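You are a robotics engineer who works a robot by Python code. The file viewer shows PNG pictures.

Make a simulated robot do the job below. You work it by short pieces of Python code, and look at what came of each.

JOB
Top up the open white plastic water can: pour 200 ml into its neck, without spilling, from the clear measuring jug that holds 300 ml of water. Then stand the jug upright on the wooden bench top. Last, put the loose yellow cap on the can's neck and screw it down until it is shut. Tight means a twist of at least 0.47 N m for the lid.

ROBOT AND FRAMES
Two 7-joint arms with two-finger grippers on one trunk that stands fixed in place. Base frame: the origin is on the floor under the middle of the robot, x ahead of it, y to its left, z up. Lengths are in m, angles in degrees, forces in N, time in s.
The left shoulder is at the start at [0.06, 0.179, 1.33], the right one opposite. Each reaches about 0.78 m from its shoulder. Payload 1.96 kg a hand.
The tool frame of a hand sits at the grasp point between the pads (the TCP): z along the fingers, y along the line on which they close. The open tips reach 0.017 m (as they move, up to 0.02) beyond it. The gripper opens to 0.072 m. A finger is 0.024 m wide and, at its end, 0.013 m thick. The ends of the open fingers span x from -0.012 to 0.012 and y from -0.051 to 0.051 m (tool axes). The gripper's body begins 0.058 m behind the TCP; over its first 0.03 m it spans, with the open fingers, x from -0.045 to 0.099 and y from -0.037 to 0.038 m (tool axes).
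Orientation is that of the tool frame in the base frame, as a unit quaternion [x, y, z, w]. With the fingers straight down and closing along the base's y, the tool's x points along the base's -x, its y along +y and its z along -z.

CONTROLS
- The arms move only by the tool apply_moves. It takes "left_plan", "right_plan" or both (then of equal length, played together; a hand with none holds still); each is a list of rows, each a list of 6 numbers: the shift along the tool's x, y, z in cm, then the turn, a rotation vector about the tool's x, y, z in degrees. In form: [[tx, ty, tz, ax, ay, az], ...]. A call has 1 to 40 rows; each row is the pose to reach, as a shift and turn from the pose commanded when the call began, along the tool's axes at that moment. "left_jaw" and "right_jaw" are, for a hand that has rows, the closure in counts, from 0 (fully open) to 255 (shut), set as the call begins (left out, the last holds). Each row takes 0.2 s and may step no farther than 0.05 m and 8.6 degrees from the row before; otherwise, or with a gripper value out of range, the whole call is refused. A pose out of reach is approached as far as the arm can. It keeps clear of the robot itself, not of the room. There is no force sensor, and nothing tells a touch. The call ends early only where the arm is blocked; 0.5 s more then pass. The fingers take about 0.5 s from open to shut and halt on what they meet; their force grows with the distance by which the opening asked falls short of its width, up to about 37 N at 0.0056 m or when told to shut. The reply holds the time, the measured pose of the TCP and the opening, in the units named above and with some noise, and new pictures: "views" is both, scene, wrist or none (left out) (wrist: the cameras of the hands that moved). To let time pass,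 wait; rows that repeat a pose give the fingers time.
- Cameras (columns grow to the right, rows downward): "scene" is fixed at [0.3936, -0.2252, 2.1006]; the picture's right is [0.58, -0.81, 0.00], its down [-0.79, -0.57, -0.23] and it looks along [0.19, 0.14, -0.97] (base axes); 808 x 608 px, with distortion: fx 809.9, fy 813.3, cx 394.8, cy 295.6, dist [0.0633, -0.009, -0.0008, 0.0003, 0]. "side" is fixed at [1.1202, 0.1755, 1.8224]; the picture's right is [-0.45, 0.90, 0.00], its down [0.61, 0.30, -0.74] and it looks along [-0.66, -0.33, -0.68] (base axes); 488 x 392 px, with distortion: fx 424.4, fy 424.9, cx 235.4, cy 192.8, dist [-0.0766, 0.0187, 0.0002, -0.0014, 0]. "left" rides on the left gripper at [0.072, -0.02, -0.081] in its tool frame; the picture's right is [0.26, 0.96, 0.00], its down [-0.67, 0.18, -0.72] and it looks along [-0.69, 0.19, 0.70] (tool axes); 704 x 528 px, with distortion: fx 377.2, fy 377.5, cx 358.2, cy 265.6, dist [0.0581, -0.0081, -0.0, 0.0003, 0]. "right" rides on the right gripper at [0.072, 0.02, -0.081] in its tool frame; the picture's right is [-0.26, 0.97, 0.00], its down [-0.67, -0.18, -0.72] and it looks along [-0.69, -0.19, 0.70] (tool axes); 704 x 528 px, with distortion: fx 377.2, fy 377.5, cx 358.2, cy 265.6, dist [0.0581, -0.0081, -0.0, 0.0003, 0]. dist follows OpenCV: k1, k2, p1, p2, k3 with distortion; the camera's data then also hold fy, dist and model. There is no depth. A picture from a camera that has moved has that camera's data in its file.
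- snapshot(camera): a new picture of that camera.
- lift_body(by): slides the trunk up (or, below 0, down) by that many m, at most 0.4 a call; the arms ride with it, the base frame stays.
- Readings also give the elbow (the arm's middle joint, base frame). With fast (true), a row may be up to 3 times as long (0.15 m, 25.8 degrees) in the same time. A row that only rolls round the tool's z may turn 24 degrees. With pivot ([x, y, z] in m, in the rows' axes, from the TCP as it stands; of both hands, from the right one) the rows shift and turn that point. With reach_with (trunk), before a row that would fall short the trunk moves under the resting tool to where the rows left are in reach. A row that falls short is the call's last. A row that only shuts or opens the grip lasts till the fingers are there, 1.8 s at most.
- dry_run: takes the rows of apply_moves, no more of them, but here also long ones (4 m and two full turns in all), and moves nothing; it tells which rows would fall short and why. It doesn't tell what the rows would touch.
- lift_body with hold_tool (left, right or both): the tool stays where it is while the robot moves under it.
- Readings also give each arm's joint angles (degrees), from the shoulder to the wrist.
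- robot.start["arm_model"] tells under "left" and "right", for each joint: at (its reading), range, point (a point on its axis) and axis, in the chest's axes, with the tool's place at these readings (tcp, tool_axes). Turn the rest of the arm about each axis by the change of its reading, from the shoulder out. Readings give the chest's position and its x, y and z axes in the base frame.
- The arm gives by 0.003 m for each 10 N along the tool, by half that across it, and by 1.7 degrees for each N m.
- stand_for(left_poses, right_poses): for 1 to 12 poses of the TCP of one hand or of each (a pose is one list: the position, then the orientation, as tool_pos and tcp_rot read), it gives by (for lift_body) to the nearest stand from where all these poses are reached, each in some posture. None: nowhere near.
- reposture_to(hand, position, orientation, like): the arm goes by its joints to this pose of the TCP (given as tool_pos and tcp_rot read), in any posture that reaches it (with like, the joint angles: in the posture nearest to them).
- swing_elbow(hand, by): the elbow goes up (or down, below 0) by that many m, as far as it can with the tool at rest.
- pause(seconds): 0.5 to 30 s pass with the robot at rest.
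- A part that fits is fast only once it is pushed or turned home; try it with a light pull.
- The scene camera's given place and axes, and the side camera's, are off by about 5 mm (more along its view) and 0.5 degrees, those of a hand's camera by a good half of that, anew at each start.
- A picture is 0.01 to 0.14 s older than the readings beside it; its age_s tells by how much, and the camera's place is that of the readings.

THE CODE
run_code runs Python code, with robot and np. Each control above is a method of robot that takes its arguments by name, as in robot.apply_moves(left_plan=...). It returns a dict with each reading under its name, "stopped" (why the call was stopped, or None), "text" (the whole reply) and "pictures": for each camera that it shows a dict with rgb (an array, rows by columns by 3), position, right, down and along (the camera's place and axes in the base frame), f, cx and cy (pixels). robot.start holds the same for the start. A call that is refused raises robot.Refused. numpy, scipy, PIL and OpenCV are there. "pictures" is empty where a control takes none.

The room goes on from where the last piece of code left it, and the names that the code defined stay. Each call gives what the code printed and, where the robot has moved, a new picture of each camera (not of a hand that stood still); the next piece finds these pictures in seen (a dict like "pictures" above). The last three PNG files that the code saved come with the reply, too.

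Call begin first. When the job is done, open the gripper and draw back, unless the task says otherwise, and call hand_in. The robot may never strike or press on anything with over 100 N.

Request:
begin()

```text
The code runs in /workdir/runs/start0.
time_s: 0.0
left_tool_pos: [0.5278, 0.1803, 1.4886]
left_tcp_rot: [-0.001, 1.0, 0.0, -0.001]
left_width: 0.0721
left_joint angles: [16.1, 40.7, 48.5, 31.5, 147.4, -114.8, -170.6]
left_elbow: [0.2533, 0.208, 1.5167]
right_tool_pos: [0.3558, -0.5173, 1.3795]
right_tcp_rot: [0.0, 1.0, 0.0, 0.0]
right_width: 0.0721
right_joint angles: [3.0, 43.7, -79.6, 74.8, -137.0, -93.9, 105.0]
right_elbow: [0.2478, -0.2219, 1.523]
trunk travel left (down, up): [-0.875, 0.115]
chest position: [0.0026, -0.0012, 1.3304]
chest axes: [[1.0, 0.0, -0.0021], [0.0, 1.0, 0.0007], [0.0021, -0.0007, 1.0]]
at 0 s; pictures: scene, right, left, side
```

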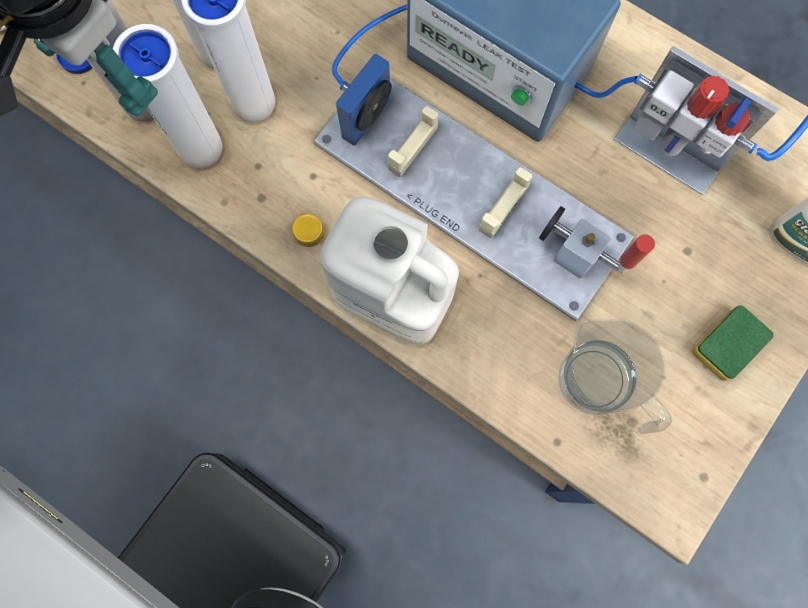

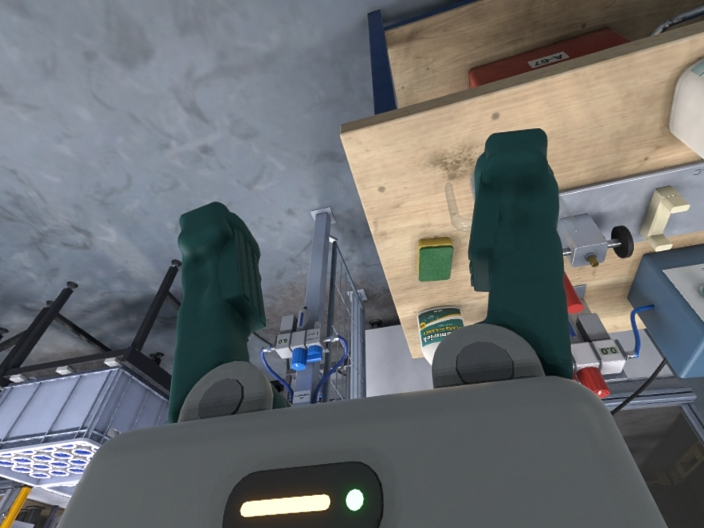

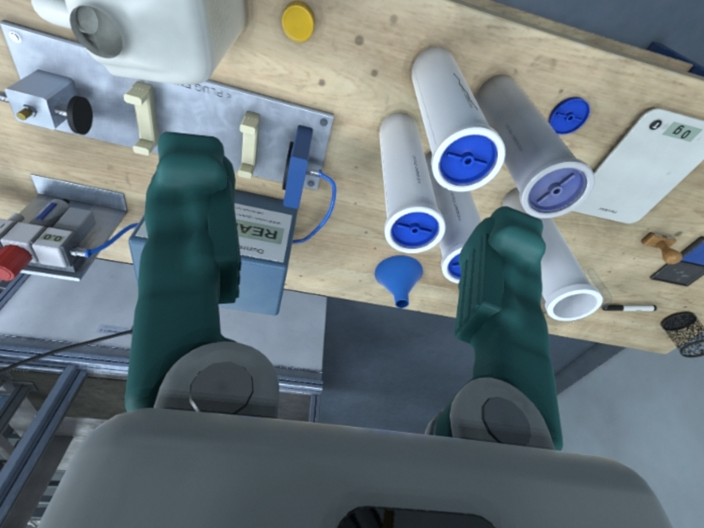

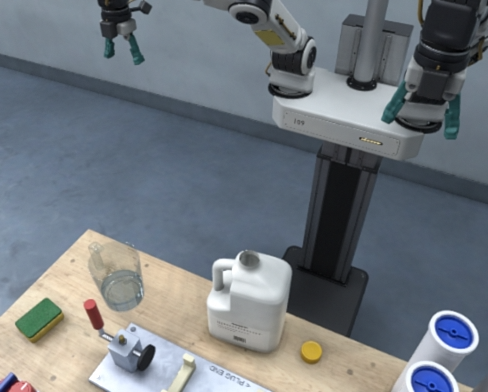

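```python
import json, cv2
from PIL import Image
print(robot.start.keys())
print(robot.start['text'])
print(robot.start['arm_model'])
for k,v in robot.start['pictures'].items():
    print(k,{a:(b if a!='rgb' else b.shape) for a,b in v.items()})
P0=robot.start['pictures']
def crop(p,box,s,name):
    im=Image.fromarray(p['rgb']).crop(box)
    im=im.resize((int(im.width*s),int(im.height*s)),Image.LANCZOS); im.save(name)
crop(P0['scene'],(280,180,480,360),5,'a.png')
crop(P0['scene'],(530,290,710,470),5,'b.png')
crop(P0['side'],(60,220,340,380),4,'c.png')
```

```text
dict_keys(['stopped', 'text', 'time_s', 'left_tool_pos', 'left_tcp_rot', 'left_width', 'left_joint angles', 'left_elbow', 'right_tool_pos', 'right_tcp_rot', 'right_width', 'right_joint angles', 'right_elbow', 'trunk travel left (down, up)', 'chest position', 'chest axes', 'pictures', 'arm_model'])
time_s: 0.0
left_tool_pos: [0.5278, 0.1803, 1.4886]
left_tcp_rot: [-0.001, 1.0, 0.0, -0.001]
left_width: 0.0721
left_joint angles: [16.1, 40.7, 48.5, 31.5, 147.4, -114.8, -170.6]
left_elbow: [0.2533, 0.208, 1.5167]
right_tool_pos: [0.3558, -0.5173, 1.3795]
right_tcp_rot: [0.0, 1.0, 0.0, 0.0]
right_width: 0.0721
right_joint angles: [3.0, 43.7, -79.6, 74.8, -137.0, -93.9, 105.0]
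right_elbow: [0.2478, -0.2219, 1.523]
trunk travel left (down, up): [-0.875, 0.115]
chest position: [0.0026, -0.0012, 1.3304]
chest axes: [[1.0, 0.0, -0.0021], [0.0, 1.0, 0.0007], [0.0021, -0.0007, 1.0]]
{'left': {'at': [16.11, 40.71, 48.46, 31.45, 147.44, -114.84, -170.58], 'range': [[-129.0, 129.0], [-18.0, 155.0], [-147.0, 147.0], [2.0, 147.0], [-164.0, 164.0], [-115.0, 55.0], [-172.0, 172.0]], 'point': [[0.0574, 0.1794, -0.0996], [0.0572, 0.1795, 0.0004], [0.1078, 0.1941, 0.0619], [0.2498, 0.2084, 0.1905], [0.3302, 0.214, 0.2592], [0.5205, 0.1825, 0.3493], [0.5207, 0.1824, 0.2793]], 'axis': [[-0.0021, 0.0007, 1.0], [-0.2775, 0.9607, -0.0012], [-0.625, -0.1815, -0.7592], [0.3622, 0.7942, -0.488], [-0.894, 0.1478, -0.423], [-0.1632, -0.9866, 0.0003], [-0.0031, 0.0008, 1.0]], 'slides': [False, False, False, False, False, False, False], 'tcp': [0.5211, 0.1824, 0.1613], 'tool_axes': [[-1.0, -0.0004, -0.003], [-0.0004, 1.0, -0.0008], [0.0031, -0.0008, -1.0]]}, 'right': {'at': [2.96, 43.71, -79.62, 74.78, -136.97, -93.91, 104.96], 'range': [[-129.0, 129.0], [-18.0, 155.0], [-147.0, 147.0], [2.0, 147.0], [-164.0, 164.0], [-115.0, 55.0], [-172.0, 172.0]], 'point': [[0.0574, -0.1777, -0.0994], [0.0571, -0.1776, 0.0006], [0.1129, -0.1805, 0.0593], [0.2458, -0.2213, 0.1919], [0.2938, -0.3101, 0.2242], [0.3486, -0.5152, 0.2393], [0.3489, -0.5153, 0.1693]], 'axis': [[0.0021, -0.0007, -1.0], [0.0516, 0.9987, -0.0006], [0.6886, -0.0352, 0.7243], [0.7208, 0.1429, -0.6783], [0.2575, -0.9637, 0.0707], [-0.966, -0.2584, -0.0032], [0.0038, -0.0016, -1.0]], 'slides': [False, False, False, False, False, False, False], 'tcp': [0.3494, -0.5155, 0.0513], 'tool_axes': [[-1.0, -0.0002, -0.0038], [-0.0002, 1.0, -0.0016], [0.0038, -0.0016, -1.0]]}}
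scene {'position': array([ 0.3936, -0.2252,  2.1006]), 'right': array([ 0.5819, -0.8133,  0.    ]), 'down': array([-0.7907, -0.5658, -0.234 ]), 'along': array([ 0.1903,  0.1362, -0.9722]), 'f': 809.9, 'cx': 394.8, 'cy': 295.6, 'fy': 813.3, 'dist': array([ 0.0633, -0.009 , -0.0008,  0.0003,  0.    ]), 'model': 'radial', 'age_s': 0.112, 'rgb': (608, 808, 3)}
right {'position': array([ 0.2833, -0.4974,  1.4595]), 'right': array([ 2.613e-01,  9.652e-01, -6.000e-04]), 'down': array([ 0.6758, -0.1824,  0.7142]), 'along': array([ 0.6893, -0.187 , -0.7   ]), 'f': 377.2, 'cx': 358.2, 'cy': 265.6, 'fy': 377.5, 'dist': array([ 0.0581, -0.0081, -0.    ,  0.0003,  0.    ]), 'model': 'radial', 'age_s': 0.118, 'rgb': (528, 704, 3)}
left {'position': array([0.4557, 0.1605, 1.5684]), 'right': array([-2.606e-01,  9.655e-01, -3.000e-04]), 'down': array([0.6752, 0.1826, 0.7147]), 'along': array([ 0.6901,  0.1861, -0.6995]), 'f': 377.2, 'cx': 358.2, 'cy': 265.6, 'fy': 377.5, 'dist': array([ 0.0581, -0.0081, -0.    ,  0.0003,  0.    ]), 'model': 'radial', 'age_s': 0.135, 'rgb': (528, 704, 3)}
side {'position': array([1.1202, 0.1755, 1.8224]), 'right': array([-0.4452,  0.8954,  0.    ]), 'down': array([ 0.6069,  0.3017, -0.7353]), 'along': array([-0.6584, -0.3273, -0.6777]), 'f': 424.4, 'cx': 235.4, 'cy': 192.8, 'fy': 424.9, 'dist': array([-0.0766,  0.0187,  0.0002, -0.0014,  0.    ]), 'model': 'radial', 'age_s': 0.111, 'rgb': (392, 488, 3)}
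at 0 s; pictures: a.png, b.png, c.png
```

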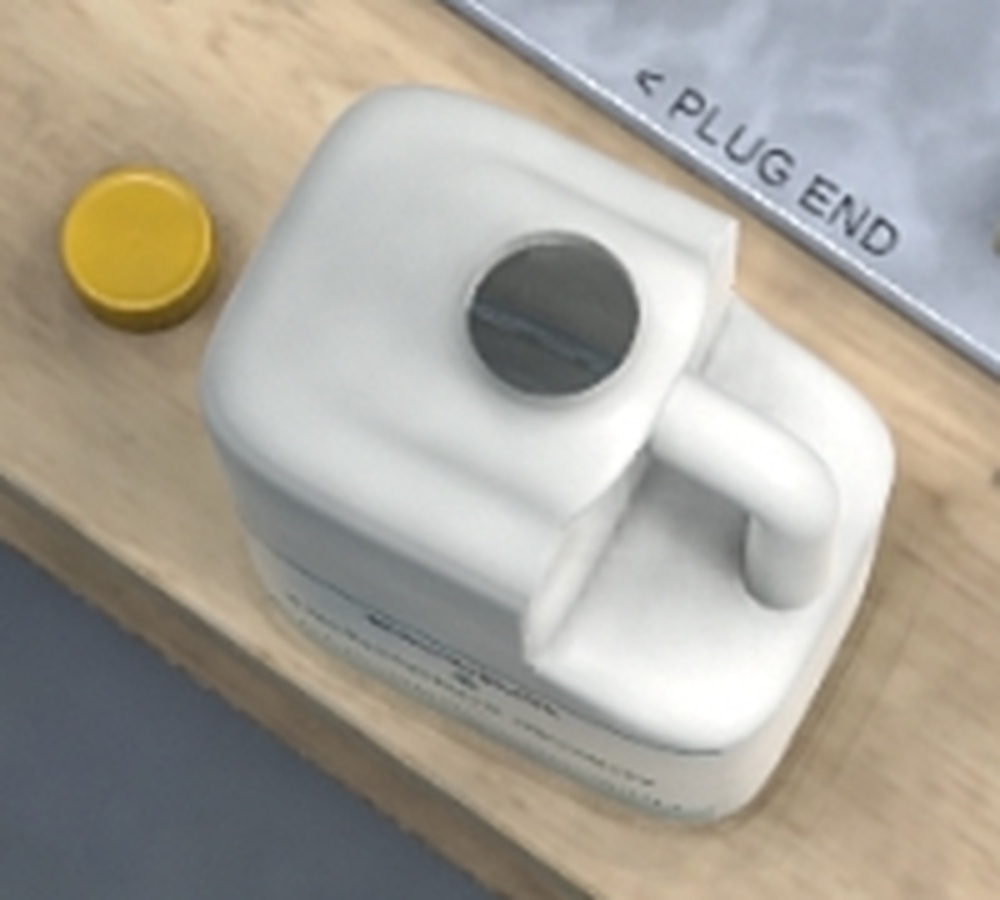

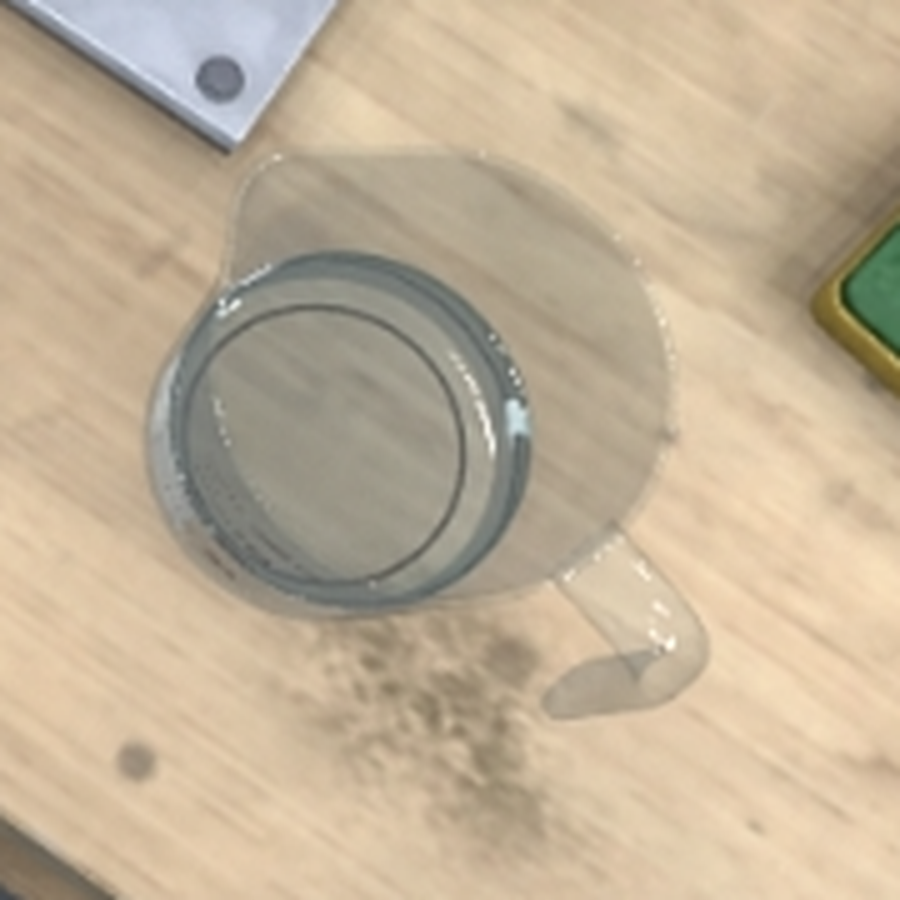

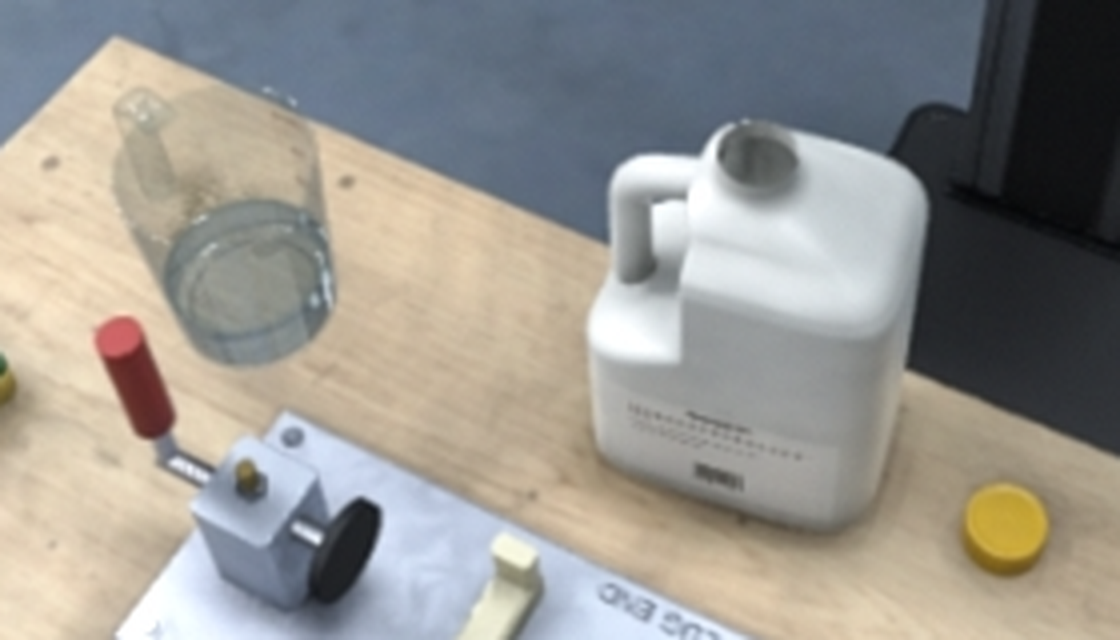

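```python
from scipy.spatial.transform import Rotation as Rot
from scipy.optimize import least_squares
np.set_printoptions(precision=4,suppress=True,linewidth=160)
def KD(p): return np.array([[p['f'],0,p['cx']],[0,p.get('fy',p['f']),p['cy']],[0,0,1.]]),np.array(p['dist'],float)
def Rc(p):
    M=np.stack([p['right'],p['down'],p['along']],1); u,s,vt=np.linalg.svd(M); return u@vt
def ray(p,uv):
    K,D=KD(p); n=cv2.undistortPoints(np.array([[uv]],float),K,D)[0,0]
    d=Rc(p)@np.array([n[0],n[1],1]); return np.array(p['position']),d/np.linalg.norm(d)
def proj(p,X):
    X=np.atleast_2d(np.array(X,float)); K,D=KD(p)
    c=(X-p['position'])@Rc(p)
    return cv2.projectPoints(c,np.zeros(3),np.zeros(3),K,D)[0][:,0]
def tri(*obs):
    A=np.zeros((3,3));b=np.zeros(3);rs=[]
    for p,uv in obs:
        o,d=ray(p,uv);M=np.eye(3)-np.outer(d,d);A+=M;b+=M@o;rs.append((o,M))
    X=np.linalg.solve(A,b); return X,np.array([np.linalg.norm(M@(X-o)) for o,M in rs])
def onz(p,uv,z):
    o,d=ray(p,uv); return o+d*(z-o[2])/d[2]
S,D_,L,R_=P0['scene'],P0['side'],P0['left'],P0['right']
print('neck',tri((S,(280+553/5,180+313/5)),(D_,(60+757/4,220+153/4)),(L,(91,26))))
print('cap',tri((S,(280+138/5,180+238/5)),(D_,(60+1006/4,220+520/4)),(L,(297,22))))
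print('corner',tri((S,(686,563)),(D_,(60+115/4,220+36/4)),(R_,(341,132))))
print('screw',tri((S,(574,305.5)),(D_,(60+292/4,220+436/4))))
print('red top',tri((S,(645,243)),(D_,(60+119/4,220+337/4))))
print('water',tri((S,(530+350/5,290+428/5)),(D_,(60+250/4,220+270/4))))
print('handle',tri((S,(530+670/5,290+650/5)),(D_,(60+140/4,220+108/4))))
crop(D_,(75,225,160,320),10,'a.png')
crop(R_,(400,100,600,300),5,'b.png')
```

```text
neck (array([ 0.6267, -0.0471,  1.15  ]), array([0.0045, 0.0085, 0.0071]))
cap (array([0.6323, 0.1178, 0.9096]), array([0.0055, 0.0089, 0.0047]))
corner (array([ 0.5513, -0.6039,  0.8864]), array([0.0105, 0.0042, 0.0064]))
screw (array([ 0.7689, -0.2806,  0.903 ]), array([0.0072, 0.0072]))
red top (array([ 0.8341, -0.3016,  1.0861]), array([0.0065, 0.0065]))
water (array([ 0.6951, -0.3646,  0.9252]), array([0.0087, 0.0087]))
handle (array([ 0.6705, -0.4516,  1.0116]), array([0.0104, 0.0104]))
at 0 s; pictures: a.png, b.png
```

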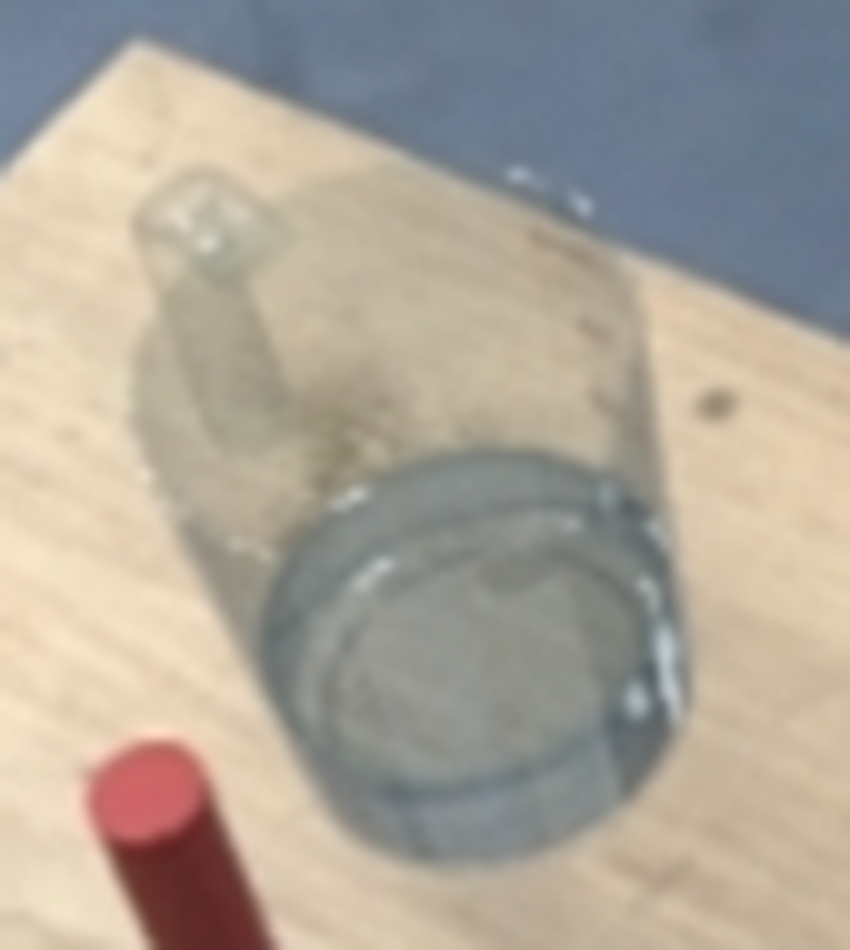

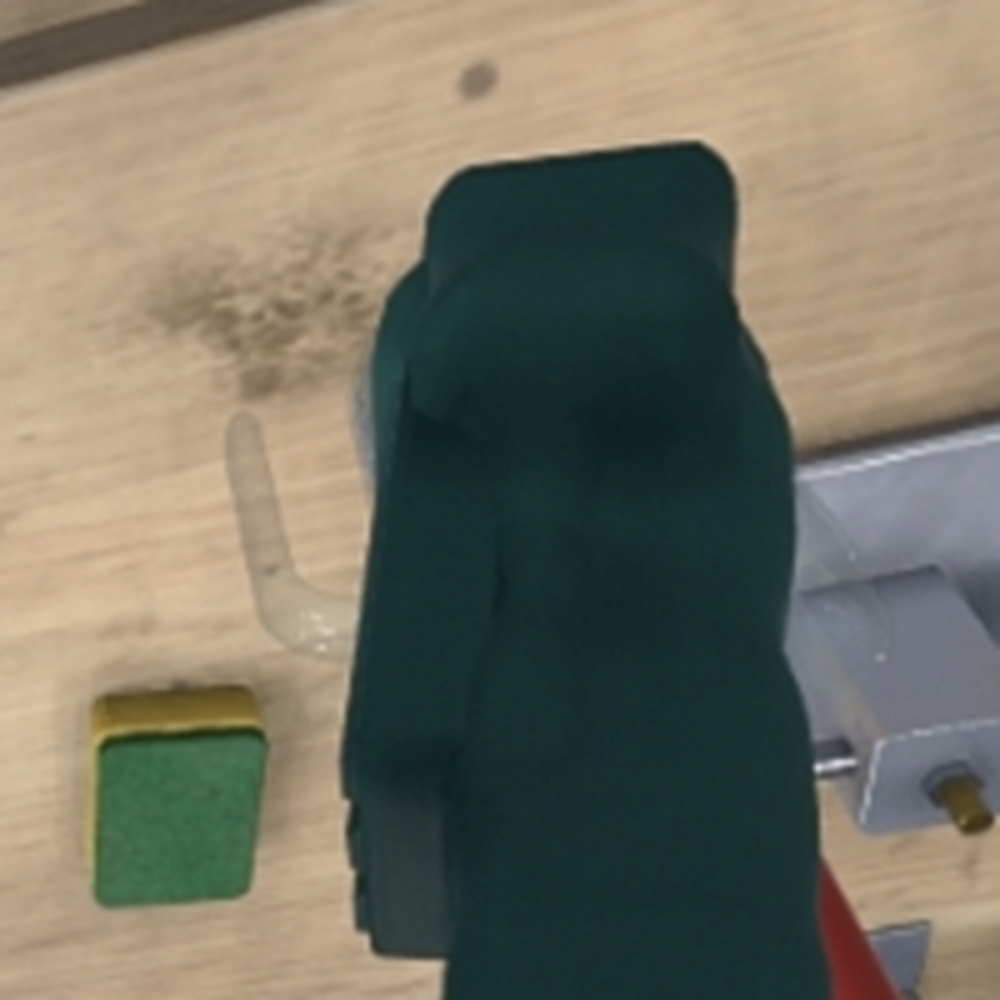

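```python
import time
AM=robot.start['arm_model']
st=dict(robot.start)
def upd(r):
    for k,v in r.items():
        if k not in('pictures','text'): st[k]=v
    return r
def meas(h): return np.array(st[h+'_tool_pos']),Rot.from_quat(st[h+'_tcp_rot']).as_matrix()
cmd={h:meas(h) for h in('left','right')}
def unit(v): v=np.array(v,float); return v/np.linalg.norm(v)
def mkR(z,x):
    z=unit(z);x=np.array(x,float);x=unit(x-z*(x@z));return np.stack([x,np.cross(z,x),z],1)
def azel(az,el): a,e=np.radians([az,el]);return np.array([np.cos(e)*np.cos(a),np.cos(e)*np.sin(a),np.sin(e)])
def rv(v,deg): return Rot.from_rotvec(unit(v)*np.radians(deg)).as_matrix()
def fk(h,q,chest=None,full=False):
    m=AM[h];R=np.eye(3);t=np.zeros(3);pts=[]
    for i in range(7):
        p=np.array(m['point'][i]);pts.append(R@p+t)
        Ri=Rot.from_rotvec(unit(m['axis'][i])*np.radians(q[i]-m['at'][i])).as_matrix()
        t=t+R@(p-Ri@p);R=R@Ri
    c=np.array(st['chest position']) if chest is None else np.array([0.0026,-0.0012,chest])
    C=np.array(st['chest axes']).T
    P=C@(R@np.array(m['tcp'])+t)+c;RR=C@R@np.array(m['tool_axes']).T
    if full: return P,RR,[C@p+c for p in pts]
    return P,RR
def ik(h,P,R,q0,chest=None,w=0.0005):
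    rg=np.array(AM[h]['range']);q0=np.clip(q0,rg[:,0]+.1,rg[:,1]-.1)
    def f(q):
        p,r=fk(h,q,chest);return np.r_[(p-P)*100,Rot.from_matrix(r@R.T).as_rotvec()*20,(q-q0)*w]
    s=least_squares(f,q0,bounds=(rg[:,0],rg[:,1]),max_nfev=60);return s.x,np.linalg.norm(s.fun[:6])
def iks(h,P,R,chest=None,n=12):
    rg=np.array(AM[h]['range']);out=[];rs=np.random.RandomState(0)
    for i in range(n):
        q,e=ik(h,P,R,rs.uniform(rg[:,0],rg[:,1])*0.8,chest)
        if e<0.1: out.append(q)
    return out
def rows_for(h,poses):
    P0_,R0=cmd[h]
    return [list(map(float,np.r_[R0.T@(P-P0_)*100,np.degrees(Rot.from_matrix(R0.T@R).as_rotvec())])) for P,R in poses]
def interp(A,B,dp=0.03,da=6,n=None,smooth=False):
    (Pa,Ra),(Pb,Rb)=A,B;w=Rot.from_matrix(Rb@Ra.T).as_rotvec()
    if n is None: n=int(max(1,np.ceil(max(np.linalg.norm(Pb-Pa)/dp,np.degrees(np.linalg.norm(w))/da)*(1.5 if smooth else 1))))
    ss=np.arange(1,n+1)/n
    if smooth: ss=3*ss**2-2*ss**3
    return [(Pa+(Pb-Pa)*s,Rot.from_rotvec(w*s).as_matrix()@Ra) for s in ss]
def show(h=None):
    for h in([h] if h else('left','right')):
        P,R=meas(h);print(h,P,'z',R[:,2],'x',R[:,0],'w',st[h+'_width'],'q',st[h+'_joint angles'],'err mm',np.round((P-cmd[h][0])*1000,1),'deg',np.round(np.degrees(Rot.from_matrix(R@cmd[h][1].T).as_rotvec()),1),'chest',st['chest position'][2],'t',st['time_s'])
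def play(h,poses,jaw=None,views='none',**kw):
    for i in range(0,len(poses),40):
        ch=poses[i:i+40];a={h+'_plan':rows_for(h,ch),'views':views if i+40>=len(poses) else 'none'}
        if jaw is not None:a[h+'_jaw']=int(jaw)
        r=upd(robot.apply_moves(**a,**kw));cmd[h]=ch[-1]
        e=np.linalg.norm(meas(h)[0]-cmd[h][0])
        if r['stopped'] or e>0.012:
            print('STOP',r['stopped'],e,r['text']);cmd[h]=meas(h);return r
    return r
def go(h,P,R=None,jaw=None,dp=0.03,da=6,smooth=False,**kw):
    R=cmd[h][1] if R is None else R
    return play(h,interp(cmd[h],(np.array(P,float),R),dp,da,smooth=smooth),jaw,**kw)
def dry(h,poses):
    r=robot.dry_run(**{h+'_plan':rows_for(h,poses)});print(r['text']);return r
def snap(c):
    r=upd(robot.snapshot(camera=c));return r['pictures'][c]
def repost(h,P,R,like=None):
    a=dict(hand=h,position=list(map(float,P)),orientation=list(map(float,Rot.from_matrix(R).as_quat())))
    if like is not None:a['like']=list(map(float,like))
    r=upd(robot.reposture_to(**a));cmd[h]=(np.array(P,float),R);print(r['stopped']);show(h);return r
def lift(by,hold=None):
    z0=st['chest position'][2]
    r=upd(robot.lift_body(by=by,**({'hold_tool':hold} if hold else {})))
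    for h in('left','right'):
        if hold not in(h,'both'): cmd[h]=meas(h)
    print(r['stopped']);show();return r
for h in('left','right'): print(fk(h,st[h+'_joint angles'],full=True))
print(fk('right',np.zeros(7),full=True))
print(fk('left',np.zeros(7),full=True))
print('handle/spout', onz(S,(530+270/5,290+160/5),1.04), onz(S,(530+590/5,290+550/5),1.03), onz(S,(530+680/5,290+665/5),1.02))
Pv=np.array([0.52,-0.44,1.16]);Rv=mkR(azel(15,-15),[0,0,1])
print(iks('right',Pv,Rv))
dry('right',[(Pv,Rv)]);
```

```text
(array([0.5241, 0.1808, 1.4907]), array([[-1.    ,  0.0008,  0.0014],
       [ 0.0008,  1.    ,  0.0003],
       [-0.0013,  0.0003, -1.    ]]), [array([0.0598, 0.1783, 1.2308]), array([0.0598, 0.1783, 1.3308]), array([0.1105, 0.1928, 1.3922]), array([0.2528, 0.207 , 1.5206]), array([0.3333, 0.2125, 1.5891]), array([0.5238, 0.1807, 1.6787]), array([0.5239, 0.1807, 1.6087])])
(array([ 0.3518, -0.5169,  1.3805]), array([[-1.    ,  0.0012,  0.0014],
       [ 0.0012,  1.    , -0.0007],
       [-0.0014, -0.0007, -1.    ]]), [array([ 0.0598, -0.1788,  1.2308]), array([ 0.0597, -0.1788,  1.3308]), array([ 0.1156, -0.1818,  1.3893]), array([ 0.2487, -0.2228,  1.5217]), array([ 0.2968, -0.3116,  1.5538]), array([ 0.3514, -0.5168,  1.5685]), array([ 0.3516, -0.5168,  1.4985])])
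(array([ 0.0598, -0.179 ,  2.1018]), array([[ 1.    , -0.0002,  0.0001],
       [ 0.0002,  1.    , -0.0002],
       [-0.0001,  0.0002,  1.    ]]), [array([ 0.0598, -0.1788,  1.2308]), array([ 0.0597, -0.1788,  1.3308]), array([ 0.0597, -0.1789,  1.4118]), array([ 0.0942, -0.1788,  1.6008]), array([ 0.0598, -0.1789,  1.701 ]), array([ 0.0598, -0.1789,  1.9138]), array([ 0.0599, -0.1789,  1.9838])])
(array([0.0597, 0.1784, 2.1018]), array([[ 1.    , -0.0001, -0.    ],
       [ 0.0001,  1.    , -0.0001],
       [-0.0001,  0.0001,  1.    ]]), [array([0.0598, 0.1783, 1.2308]), array([0.0598, 0.1783, 1.3308]), array([0.0598, 0.1782, 1.4118]), array([0.0943, 0.1782, 1.6008]), array([0.0597, 0.1783, 1.7009]), array([0.0598, 0.1783, 1.9138]), array([0.0598, 0.1783, 1.9838])])
handle/spout [ 0.7185 -0.3025  1.04  ] [ 0.6821 -0.4265  1.03  ] [ 0.6728 -0.4629  1.02  ]
[array([  26.3248,   57.0593,  -25.4033,   97.6224,  -59.1467,  -77.623 , -144.5033]), array([100.7514,  96.9432,  74.9101,  97.6168, -15.1794,  15.6201,  92.0039]), array([99.0698, 91.5153, 70.7559, 97.6131,  7.9748, 15.3037, 73.2509]), array([  14.6572,   63.6324,  -40.3153,   97.6241,  -49.226 ,  -86.2193, -138.2516]), array([78.1431, 62.3975, 38.0551, 97.6119, 84.1332, 39.5283, 25.8103]), array([  50.4927,   53.2366,    3.8933,   97.6216,  -74.6907,  -61.3579, -151.8671]), array([  20.8714,   59.6151,  -32.253 ,   97.6232,  -54.8865,  -81.5237, -141.9309]), array([  25.1761,   57.5325,  -26.833 ,   97.6222,  -58.2919,  -78.4305, -144.0019]), array([  26.5016,   56.9887,  -25.1836,   97.6228,  -59.277 ,  -77.4989, -144.5792]), array([102.5884, 128.7084,  98.892 ,  97.6197,  97.7854, -37.8767, -46.6787]), array([   5.6061,   72.5465,  -52.9515,   97.6247,  -38.2834,  -93.656 , -130.5025])]
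right hand would fall short: row 1 (row 1: joint 6, 7 at its end (1 is at the shoulder); short by 0.152 m and 90.0 degrees; another posture of the arm reaches the last pose; with reach_with the robot looks for a place from which the rows are in reach)
at 0 s; pictures: scene, side
```

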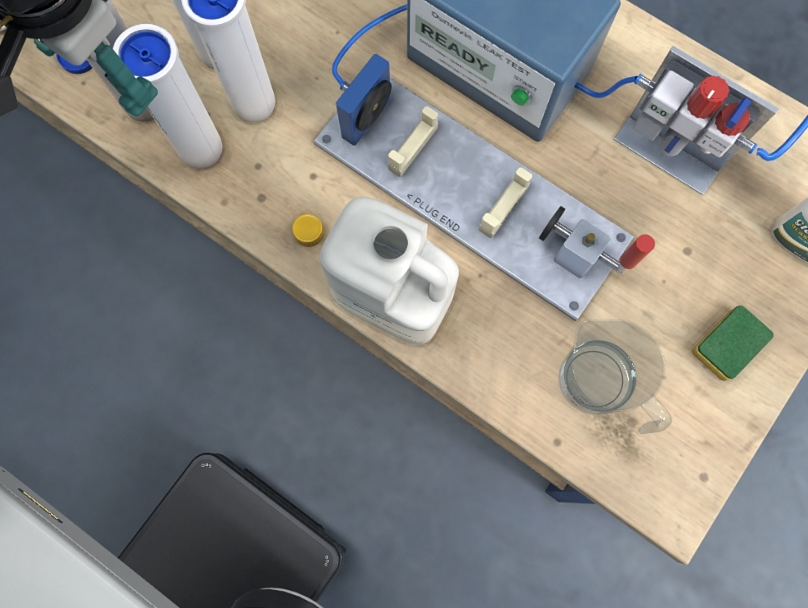

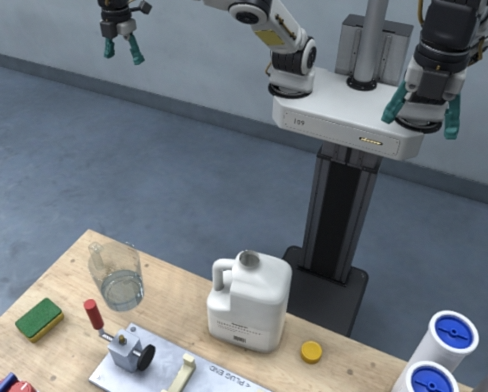

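```python
print('tube1',tri((S,(146,52)),(D_,(454,331)),(L,(468,159))))
print('tube2',tri((S,(212,0)),(D_,(430,381)),(L,(414,229))))
for uv in [(686,563),(400,375),(100,160),(807,370)]: print('edge',onz(S,uv,0.89))
print('sponge',onz(S,(735,340),0.92))
def lookR(h,campos,target,upvec,uv=(358,150)):
    # tool pose such that the camera at campos sees the target at about pixel uv
    s=1 if h=='right' else -1
    cp=np.array([0.072,0.02*s,-0.081])
    p0=P0[h];Rt=meas0[h][1];Rct=Rt.T@Rc(p0)
    dt=Rt.T@ray(p0,uv)[1]
    A=mkR(dt,[1,0,0]);B=mkR(np.array(target)-campos,upvec)
    R=B@A.T;return np.array(campos)-R@cp,R
meas0={h:(np.array(robot.start[h+'_tool_pos']),Rot.from_quat(robot.start[h+'_tcp_rot']).as_matrix()) for h in('left','right')}
Pv,Rv=lookR('right',np.array([0.45,-0.45,1.17]),[0.69,-0.39,0.97],[0,0,-1],uv=(365,150))
print(Pv,Rv)
dry('right',interp(cmd['right'],(Pv,Rv)));
```

```text
tube1 (array([0.6429, 0.3421, 1.1787]), array([0.0059, 0.0071, 0.0031]))
tube2 (array([0.7493, 0.3179, 1.1829]), array([0.0043, 0.0058, 0.0015]))
edge [ 0.5554 -0.613   0.89  ]
edge [ 0.5358 -0.133   0.89  ]
edge [0.5375 0.4526 0.89  ]
edge [ 0.8938 -0.6179  0.89  ]
sponge [ 0.8602 -0.5037  0.92  ]
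[ 0.5483 -0.4356  1.1222] [[-0.8916 -0.2879  0.3496]
 [-0.2229  0.9509  0.2147]
 [-0.3942  0.1135 -0.912 ]]
every row is in reach
at 0 s; pictures: scene, side
```

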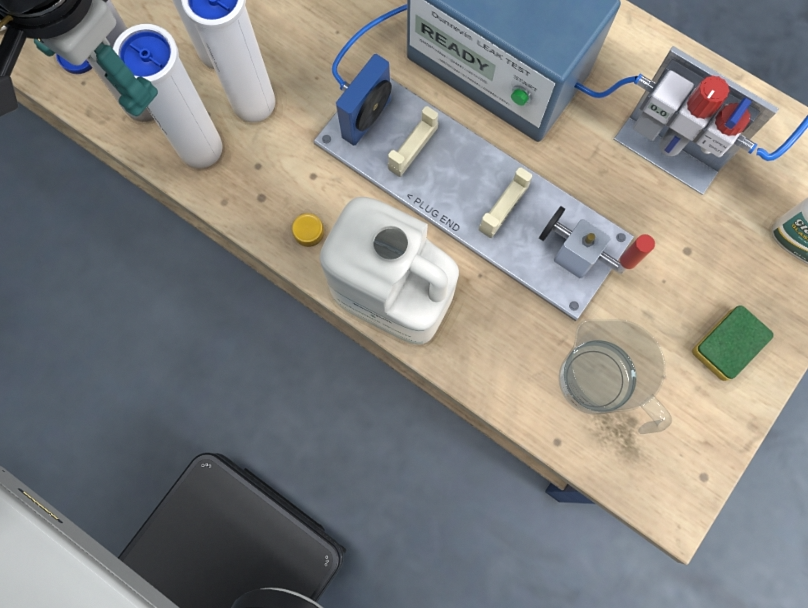

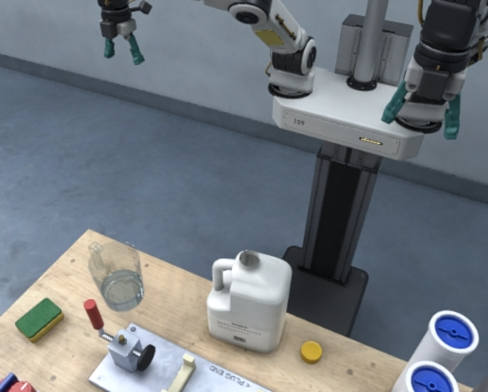

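```python
go('right',Pv,Rv,dp=0.04,da=8);show()
V1=snap('right');crop(V1,(230,20,500,280),4,'a.png')
```

```text
left [0.5292 0.1797 1.4887] z [-0.004  0.002 -1.   ] x [-1.    -0.002  0.004] w 0.0721 q [16.1, 40.7, 48.5, 31.5, 147.4, -114.9, -170.6] err mm [ 1.4 -0.6  0.1] deg [ 0.1  0.1 -0. ] chest 1.3302 t 2.9
right [ 0.547  -0.4326  1.1208] z [ 0.3474  0.2155 -0.9126] x [-0.8917 -0.2252 -0.3926] w 0.0721 q [6.8, 66.8, -49.2, 71.9, -102.4, -66.6, 92.5] err mm [-1.3  3.  -1.4] deg [-0.   0.1  0.1] chest 1.3302 t 2.9
at 3 s; pictures: scene, right, side, a.png
```

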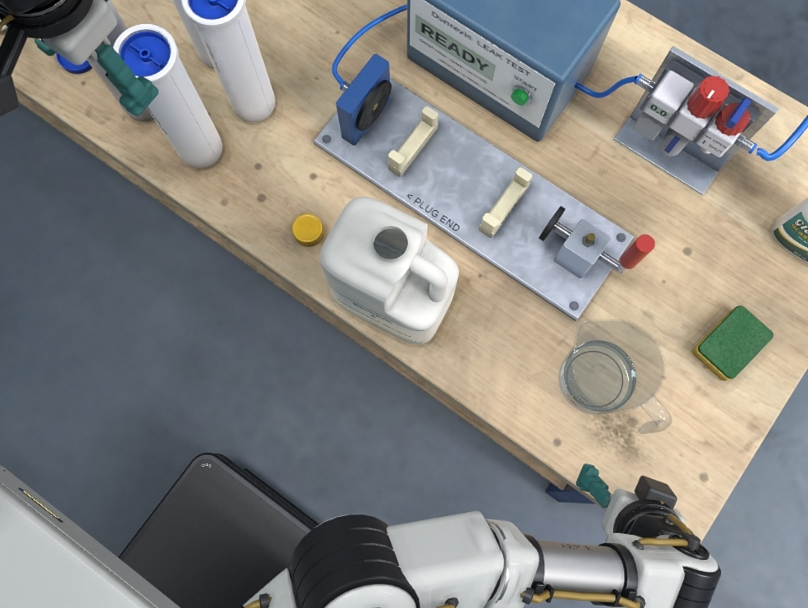

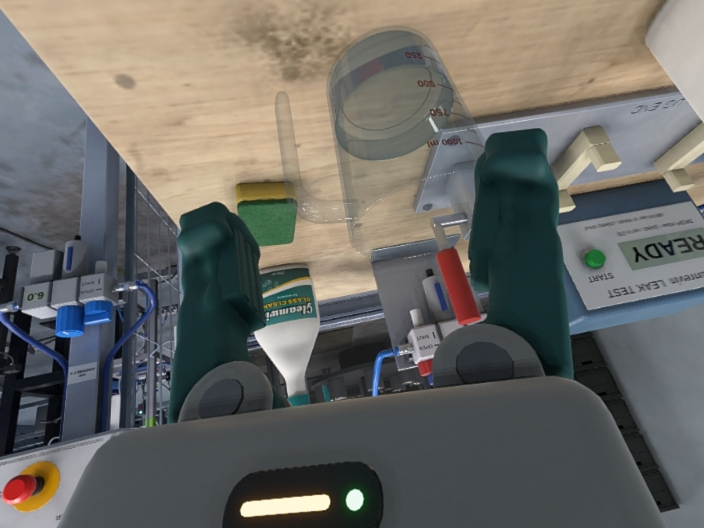

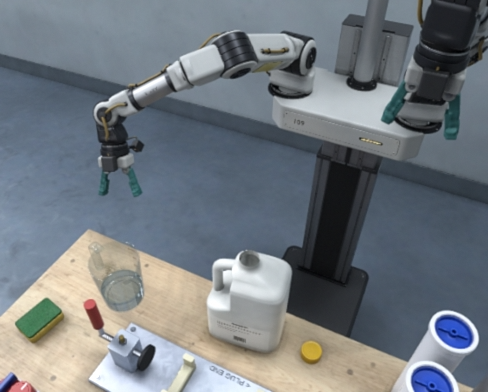

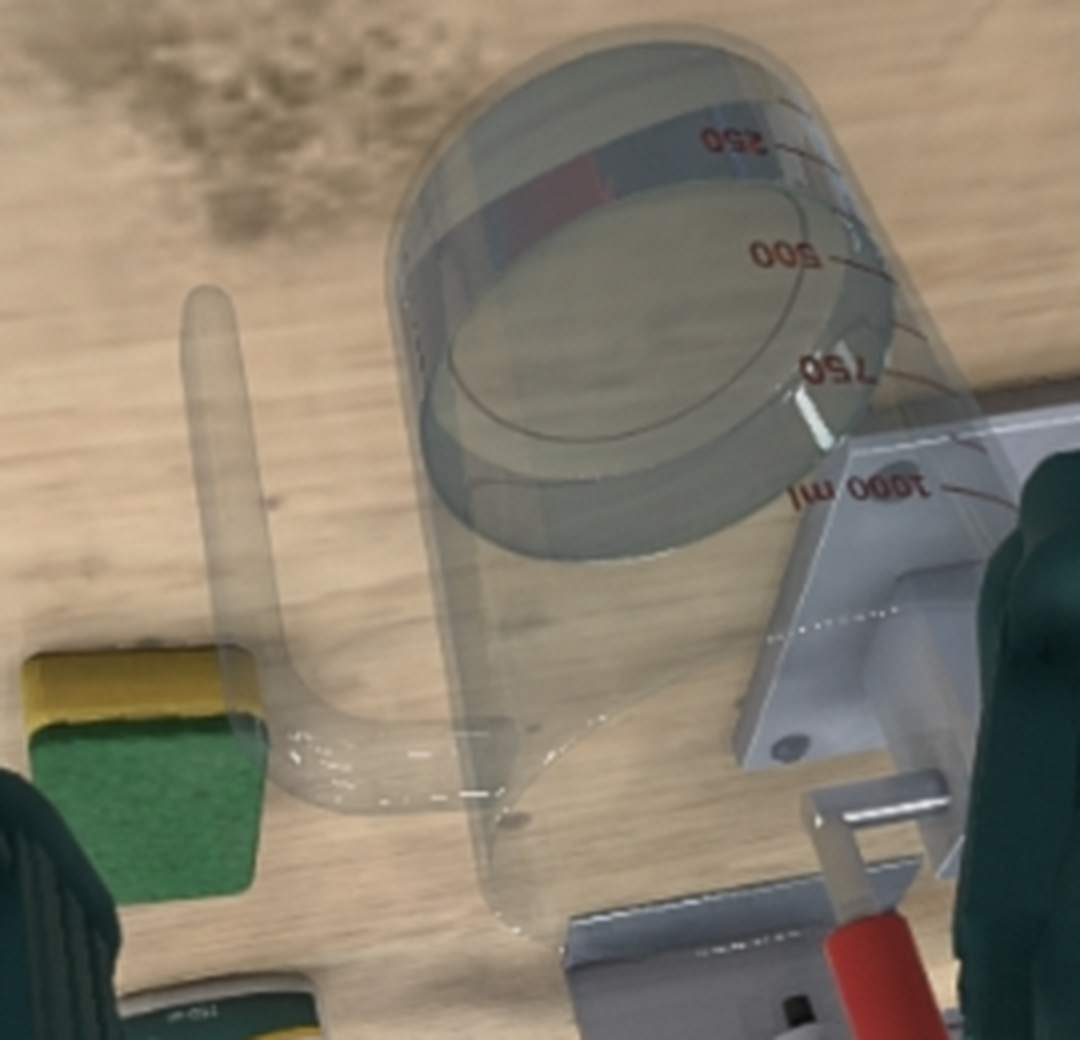

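```python
def asnap(c,n=4):
    ps=[];ms=[]
    for i in range(n):
        ps.append(snap(c));ms.append({h:meas(h) for h in('left','right')})
    p=dict(ps[-1]);p['rgb']=np.mean([q['rgb'].astype(float) for q in ps],0).round().astype(np.uint8)
    for k in('position','right','down','along'):p[k]=np.mean([q[k] for q in ps],0)
    p['tool']={h:(np.mean([m[h][0] for m in ms],0),Rot.from_matrix([m[h][1] for m in ms]).mean().as_matrix()) for h in('left','right')}
    p['sd']=np.std([q['position'] for q in ps],0)
    return p
t0=time.time()
V1=asnap('right',8);print(time.time()-t0,V1['sd'],V1['tool']['right'][0]-cmd['right'][0],V1['tool']['left'][0]-cmd['left'][0],st['time_s'])
for h in('left','right'): print(np.degrees(Rot.from_matrix(V1['tool'][h][1]@cmd[h][1].T).as_rotvec()))
r=robot.snapshot(camera='right');print(r['text'])
```

```text
12.30182433128357 [0. 0. 0.] [-0.0013  0.003  -0.0014] [ 0.0014 -0.0006  0.0001] 2.9
[ 0.1145  0.1147 -0.0001]
[-0.0053  0.0995  0.1459]
taken
at 3 s; pictures: none, as the robot has not moved
```

```python
a=snap('right');b=snap('right');print('img diff',np.abs(a['rgb'].astype(int)-b['rgb']).mean(),a['position'],b['position'])
def avg(n=6):
    ms=[];qs=[]
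    for i in range(n):
        upd(robot.pause(seconds=0.5));ms.append({h:meas(h) for h in('left','right')})
    out={h:(np.mean([m[h][0] for m in ms],0),Rot.from_matrix([m[h][1] for m in ms]).mean().as_matrix()) for h in('left','right')}
    out['sd']={h:np.std([m[h][0] for m in ms],0) for h in('left','right')}
    return out
A=avg(10);print(A['sd'])
for h in('left','right'): print(A[h][0]-cmd[h][0],np.degrees(Rot.from_matrix(A[h][1]@cmd[h][1].T).as_rotvec()))
for i in range(3):
    upd(robot.pause(seconds=0.5));a=snap('right');P,R=meas('right');print(R.T@(a['position']-P),(R.T@Rc(a)).ravel())
    a=snap('left');P,R=meas('left');print(R.T@(a['position']-P),(R.T@Rc(a)).ravel())
```

```text
img diff 4.050216296487603 [ 0.4499 -0.4502  1.1694] [ 0.4499 -0.4502  1.1694]
{'left': array([0., 0., 0.]), 'right': array([0., 0., 0.])}
[ 0.0011 -0.0005  0.0003] [ 0.1146  0.0001 -0.0001]
[-0.0014  0.003  -0.0012] [-0.0273  0.0898  0.2569]
[ 0.0716  0.0171 -0.0819] [-0.2626 -0.6743 -0.6902  0.9649 -0.1828 -0.1884  0.0009 -0.7154  0.6987]
[ 0.0729 -0.0193 -0.0789] [ 0.2597 -0.6739 -0.6916  0.9657  0.1814  0.1858  0.0002 -0.7162  0.6979]
[ 0.0715  0.0172 -0.0819] [-0.2626 -0.6743 -0.6902  0.9649 -0.1828 -0.1884  0.0009 -0.7154  0.6987]
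[ 0.0729 -0.0192 -0.0789] [ 0.2597 -0.6739 -0.6917  0.9657  0.1814  0.1858  0.0003 -0.7162  0.6979]
[ 0.0716  0.0171 -0.0819] [-0.2626 -0.6743 -0.6902  0.9649 -0.1828 -0.1884  0.0009 -0.7154  0.6987]
[ 0.0729 -0.0193 -0.0789] [ 0.2597 -0.6739 -0.6917  0.9657  0.1814  0.1859  0.0002 -0.7162  0.6979]
at 10 s; pictures: scene, side
```

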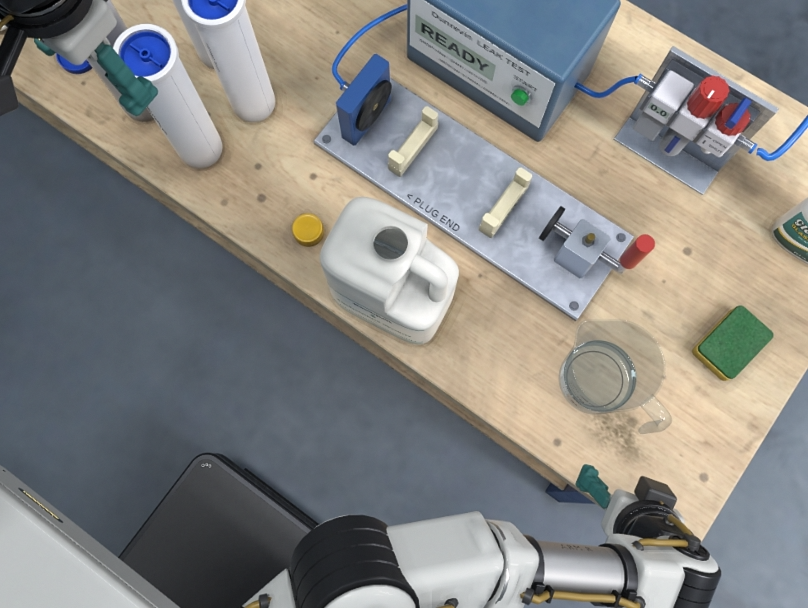

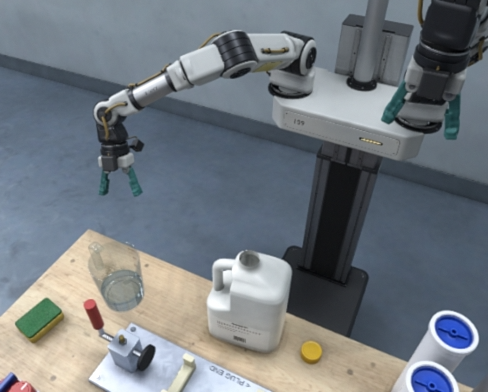

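```python
def asnap(c,n=3):
    ps=[snap(c) for i in range(n)]
    p=dict(ps[-1]);p['rgb']=np.mean([q['rgb'].astype(float) for q in ps],0).round().astype(np.uint8);return p
lift(-0.15,'right')
Pv,Rv=lookR('right',np.array([0.46,-0.36,0.99]),[0.695,-0.385,0.96],[0,0,-1],uv=(355,190))
print(Pv,Rv[:,2]);r=dry('right',interp(cmd['right'],(Pv,Rv)))
```

```text
None
left [0.5281 0.1809 1.3391] z [-0.002  0.002 -1.   ] x [-1.    -0.002  0.002] w 0.0721 q [16.2, 40.6, 48.6, 31.7, 147.4, -114.8, -170.5] err mm [0. 0. 0.] deg [0. 0. 0.] chest 1.1799 t 12.4
right [ 0.5468 -0.4358  1.1227] z [ 0.3472  0.2158 -0.9126] x [-0.8912 -0.2271 -0.3927] w 0.0721 q [5.2, 53.4, -56.3, 66.8, -112.7, -79.8, 103.7] err mm [-1.5 -0.2  0.5] deg [-0.   0.1  0.3] chest 1.1799 t 12.4
[ 0.569  -0.3763  0.9916] [ 0.7681  0.1045 -0.6318]
every row is in reach
at 12 s; pictures: scene, left, side
```

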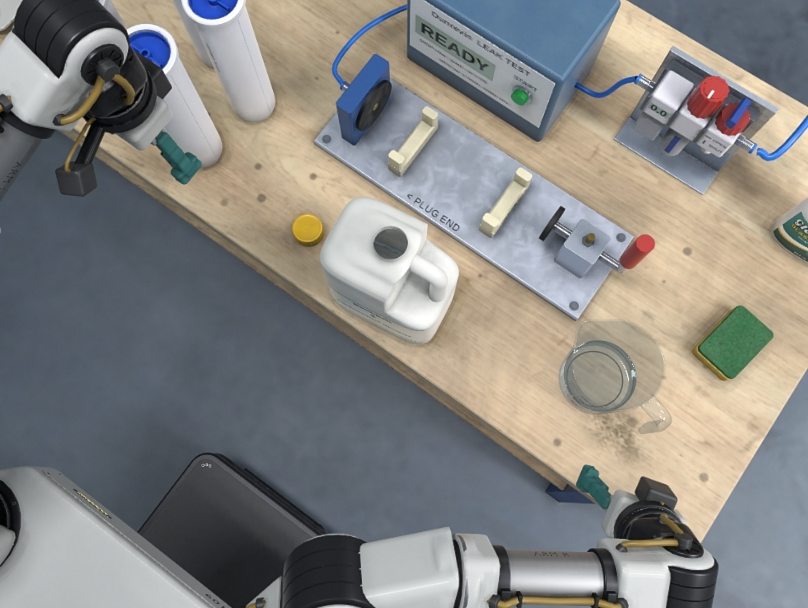

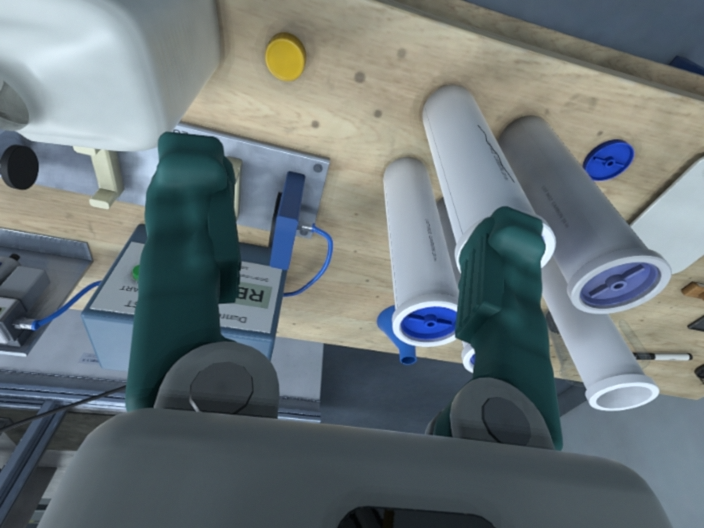

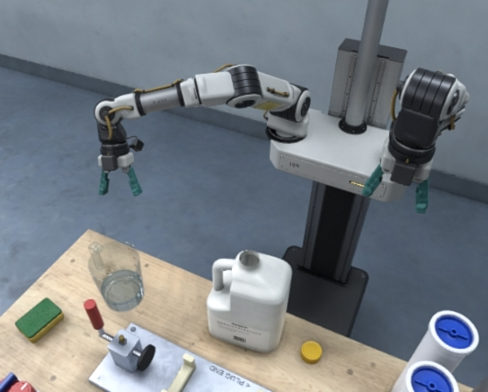

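```python
L1=seen['left']
go('right',Pv,Rv,dp=0.03,da=6);show('right')
V2=asnap('right');print(V2['position']);crop(V2,(220,20,520,340),3.5,'a.png')
```

```text
right [ 0.5674 -0.3758  0.9901] z [ 0.7671  0.0998 -0.6337] x [-0.6405  0.0645 -0.7652] w 0.0721 q [-0.1, 52.5, -38.3, 100.9, -62.4, -49.9, 65.8] err mm [-1.6  0.5 -1.5] deg [-0.3  0.1 -0.1] chest 1.1799 t 14.0
[ 0.4586 -0.3591  0.9894]
at 15 s; pictures: scene, right, side, a.png
```

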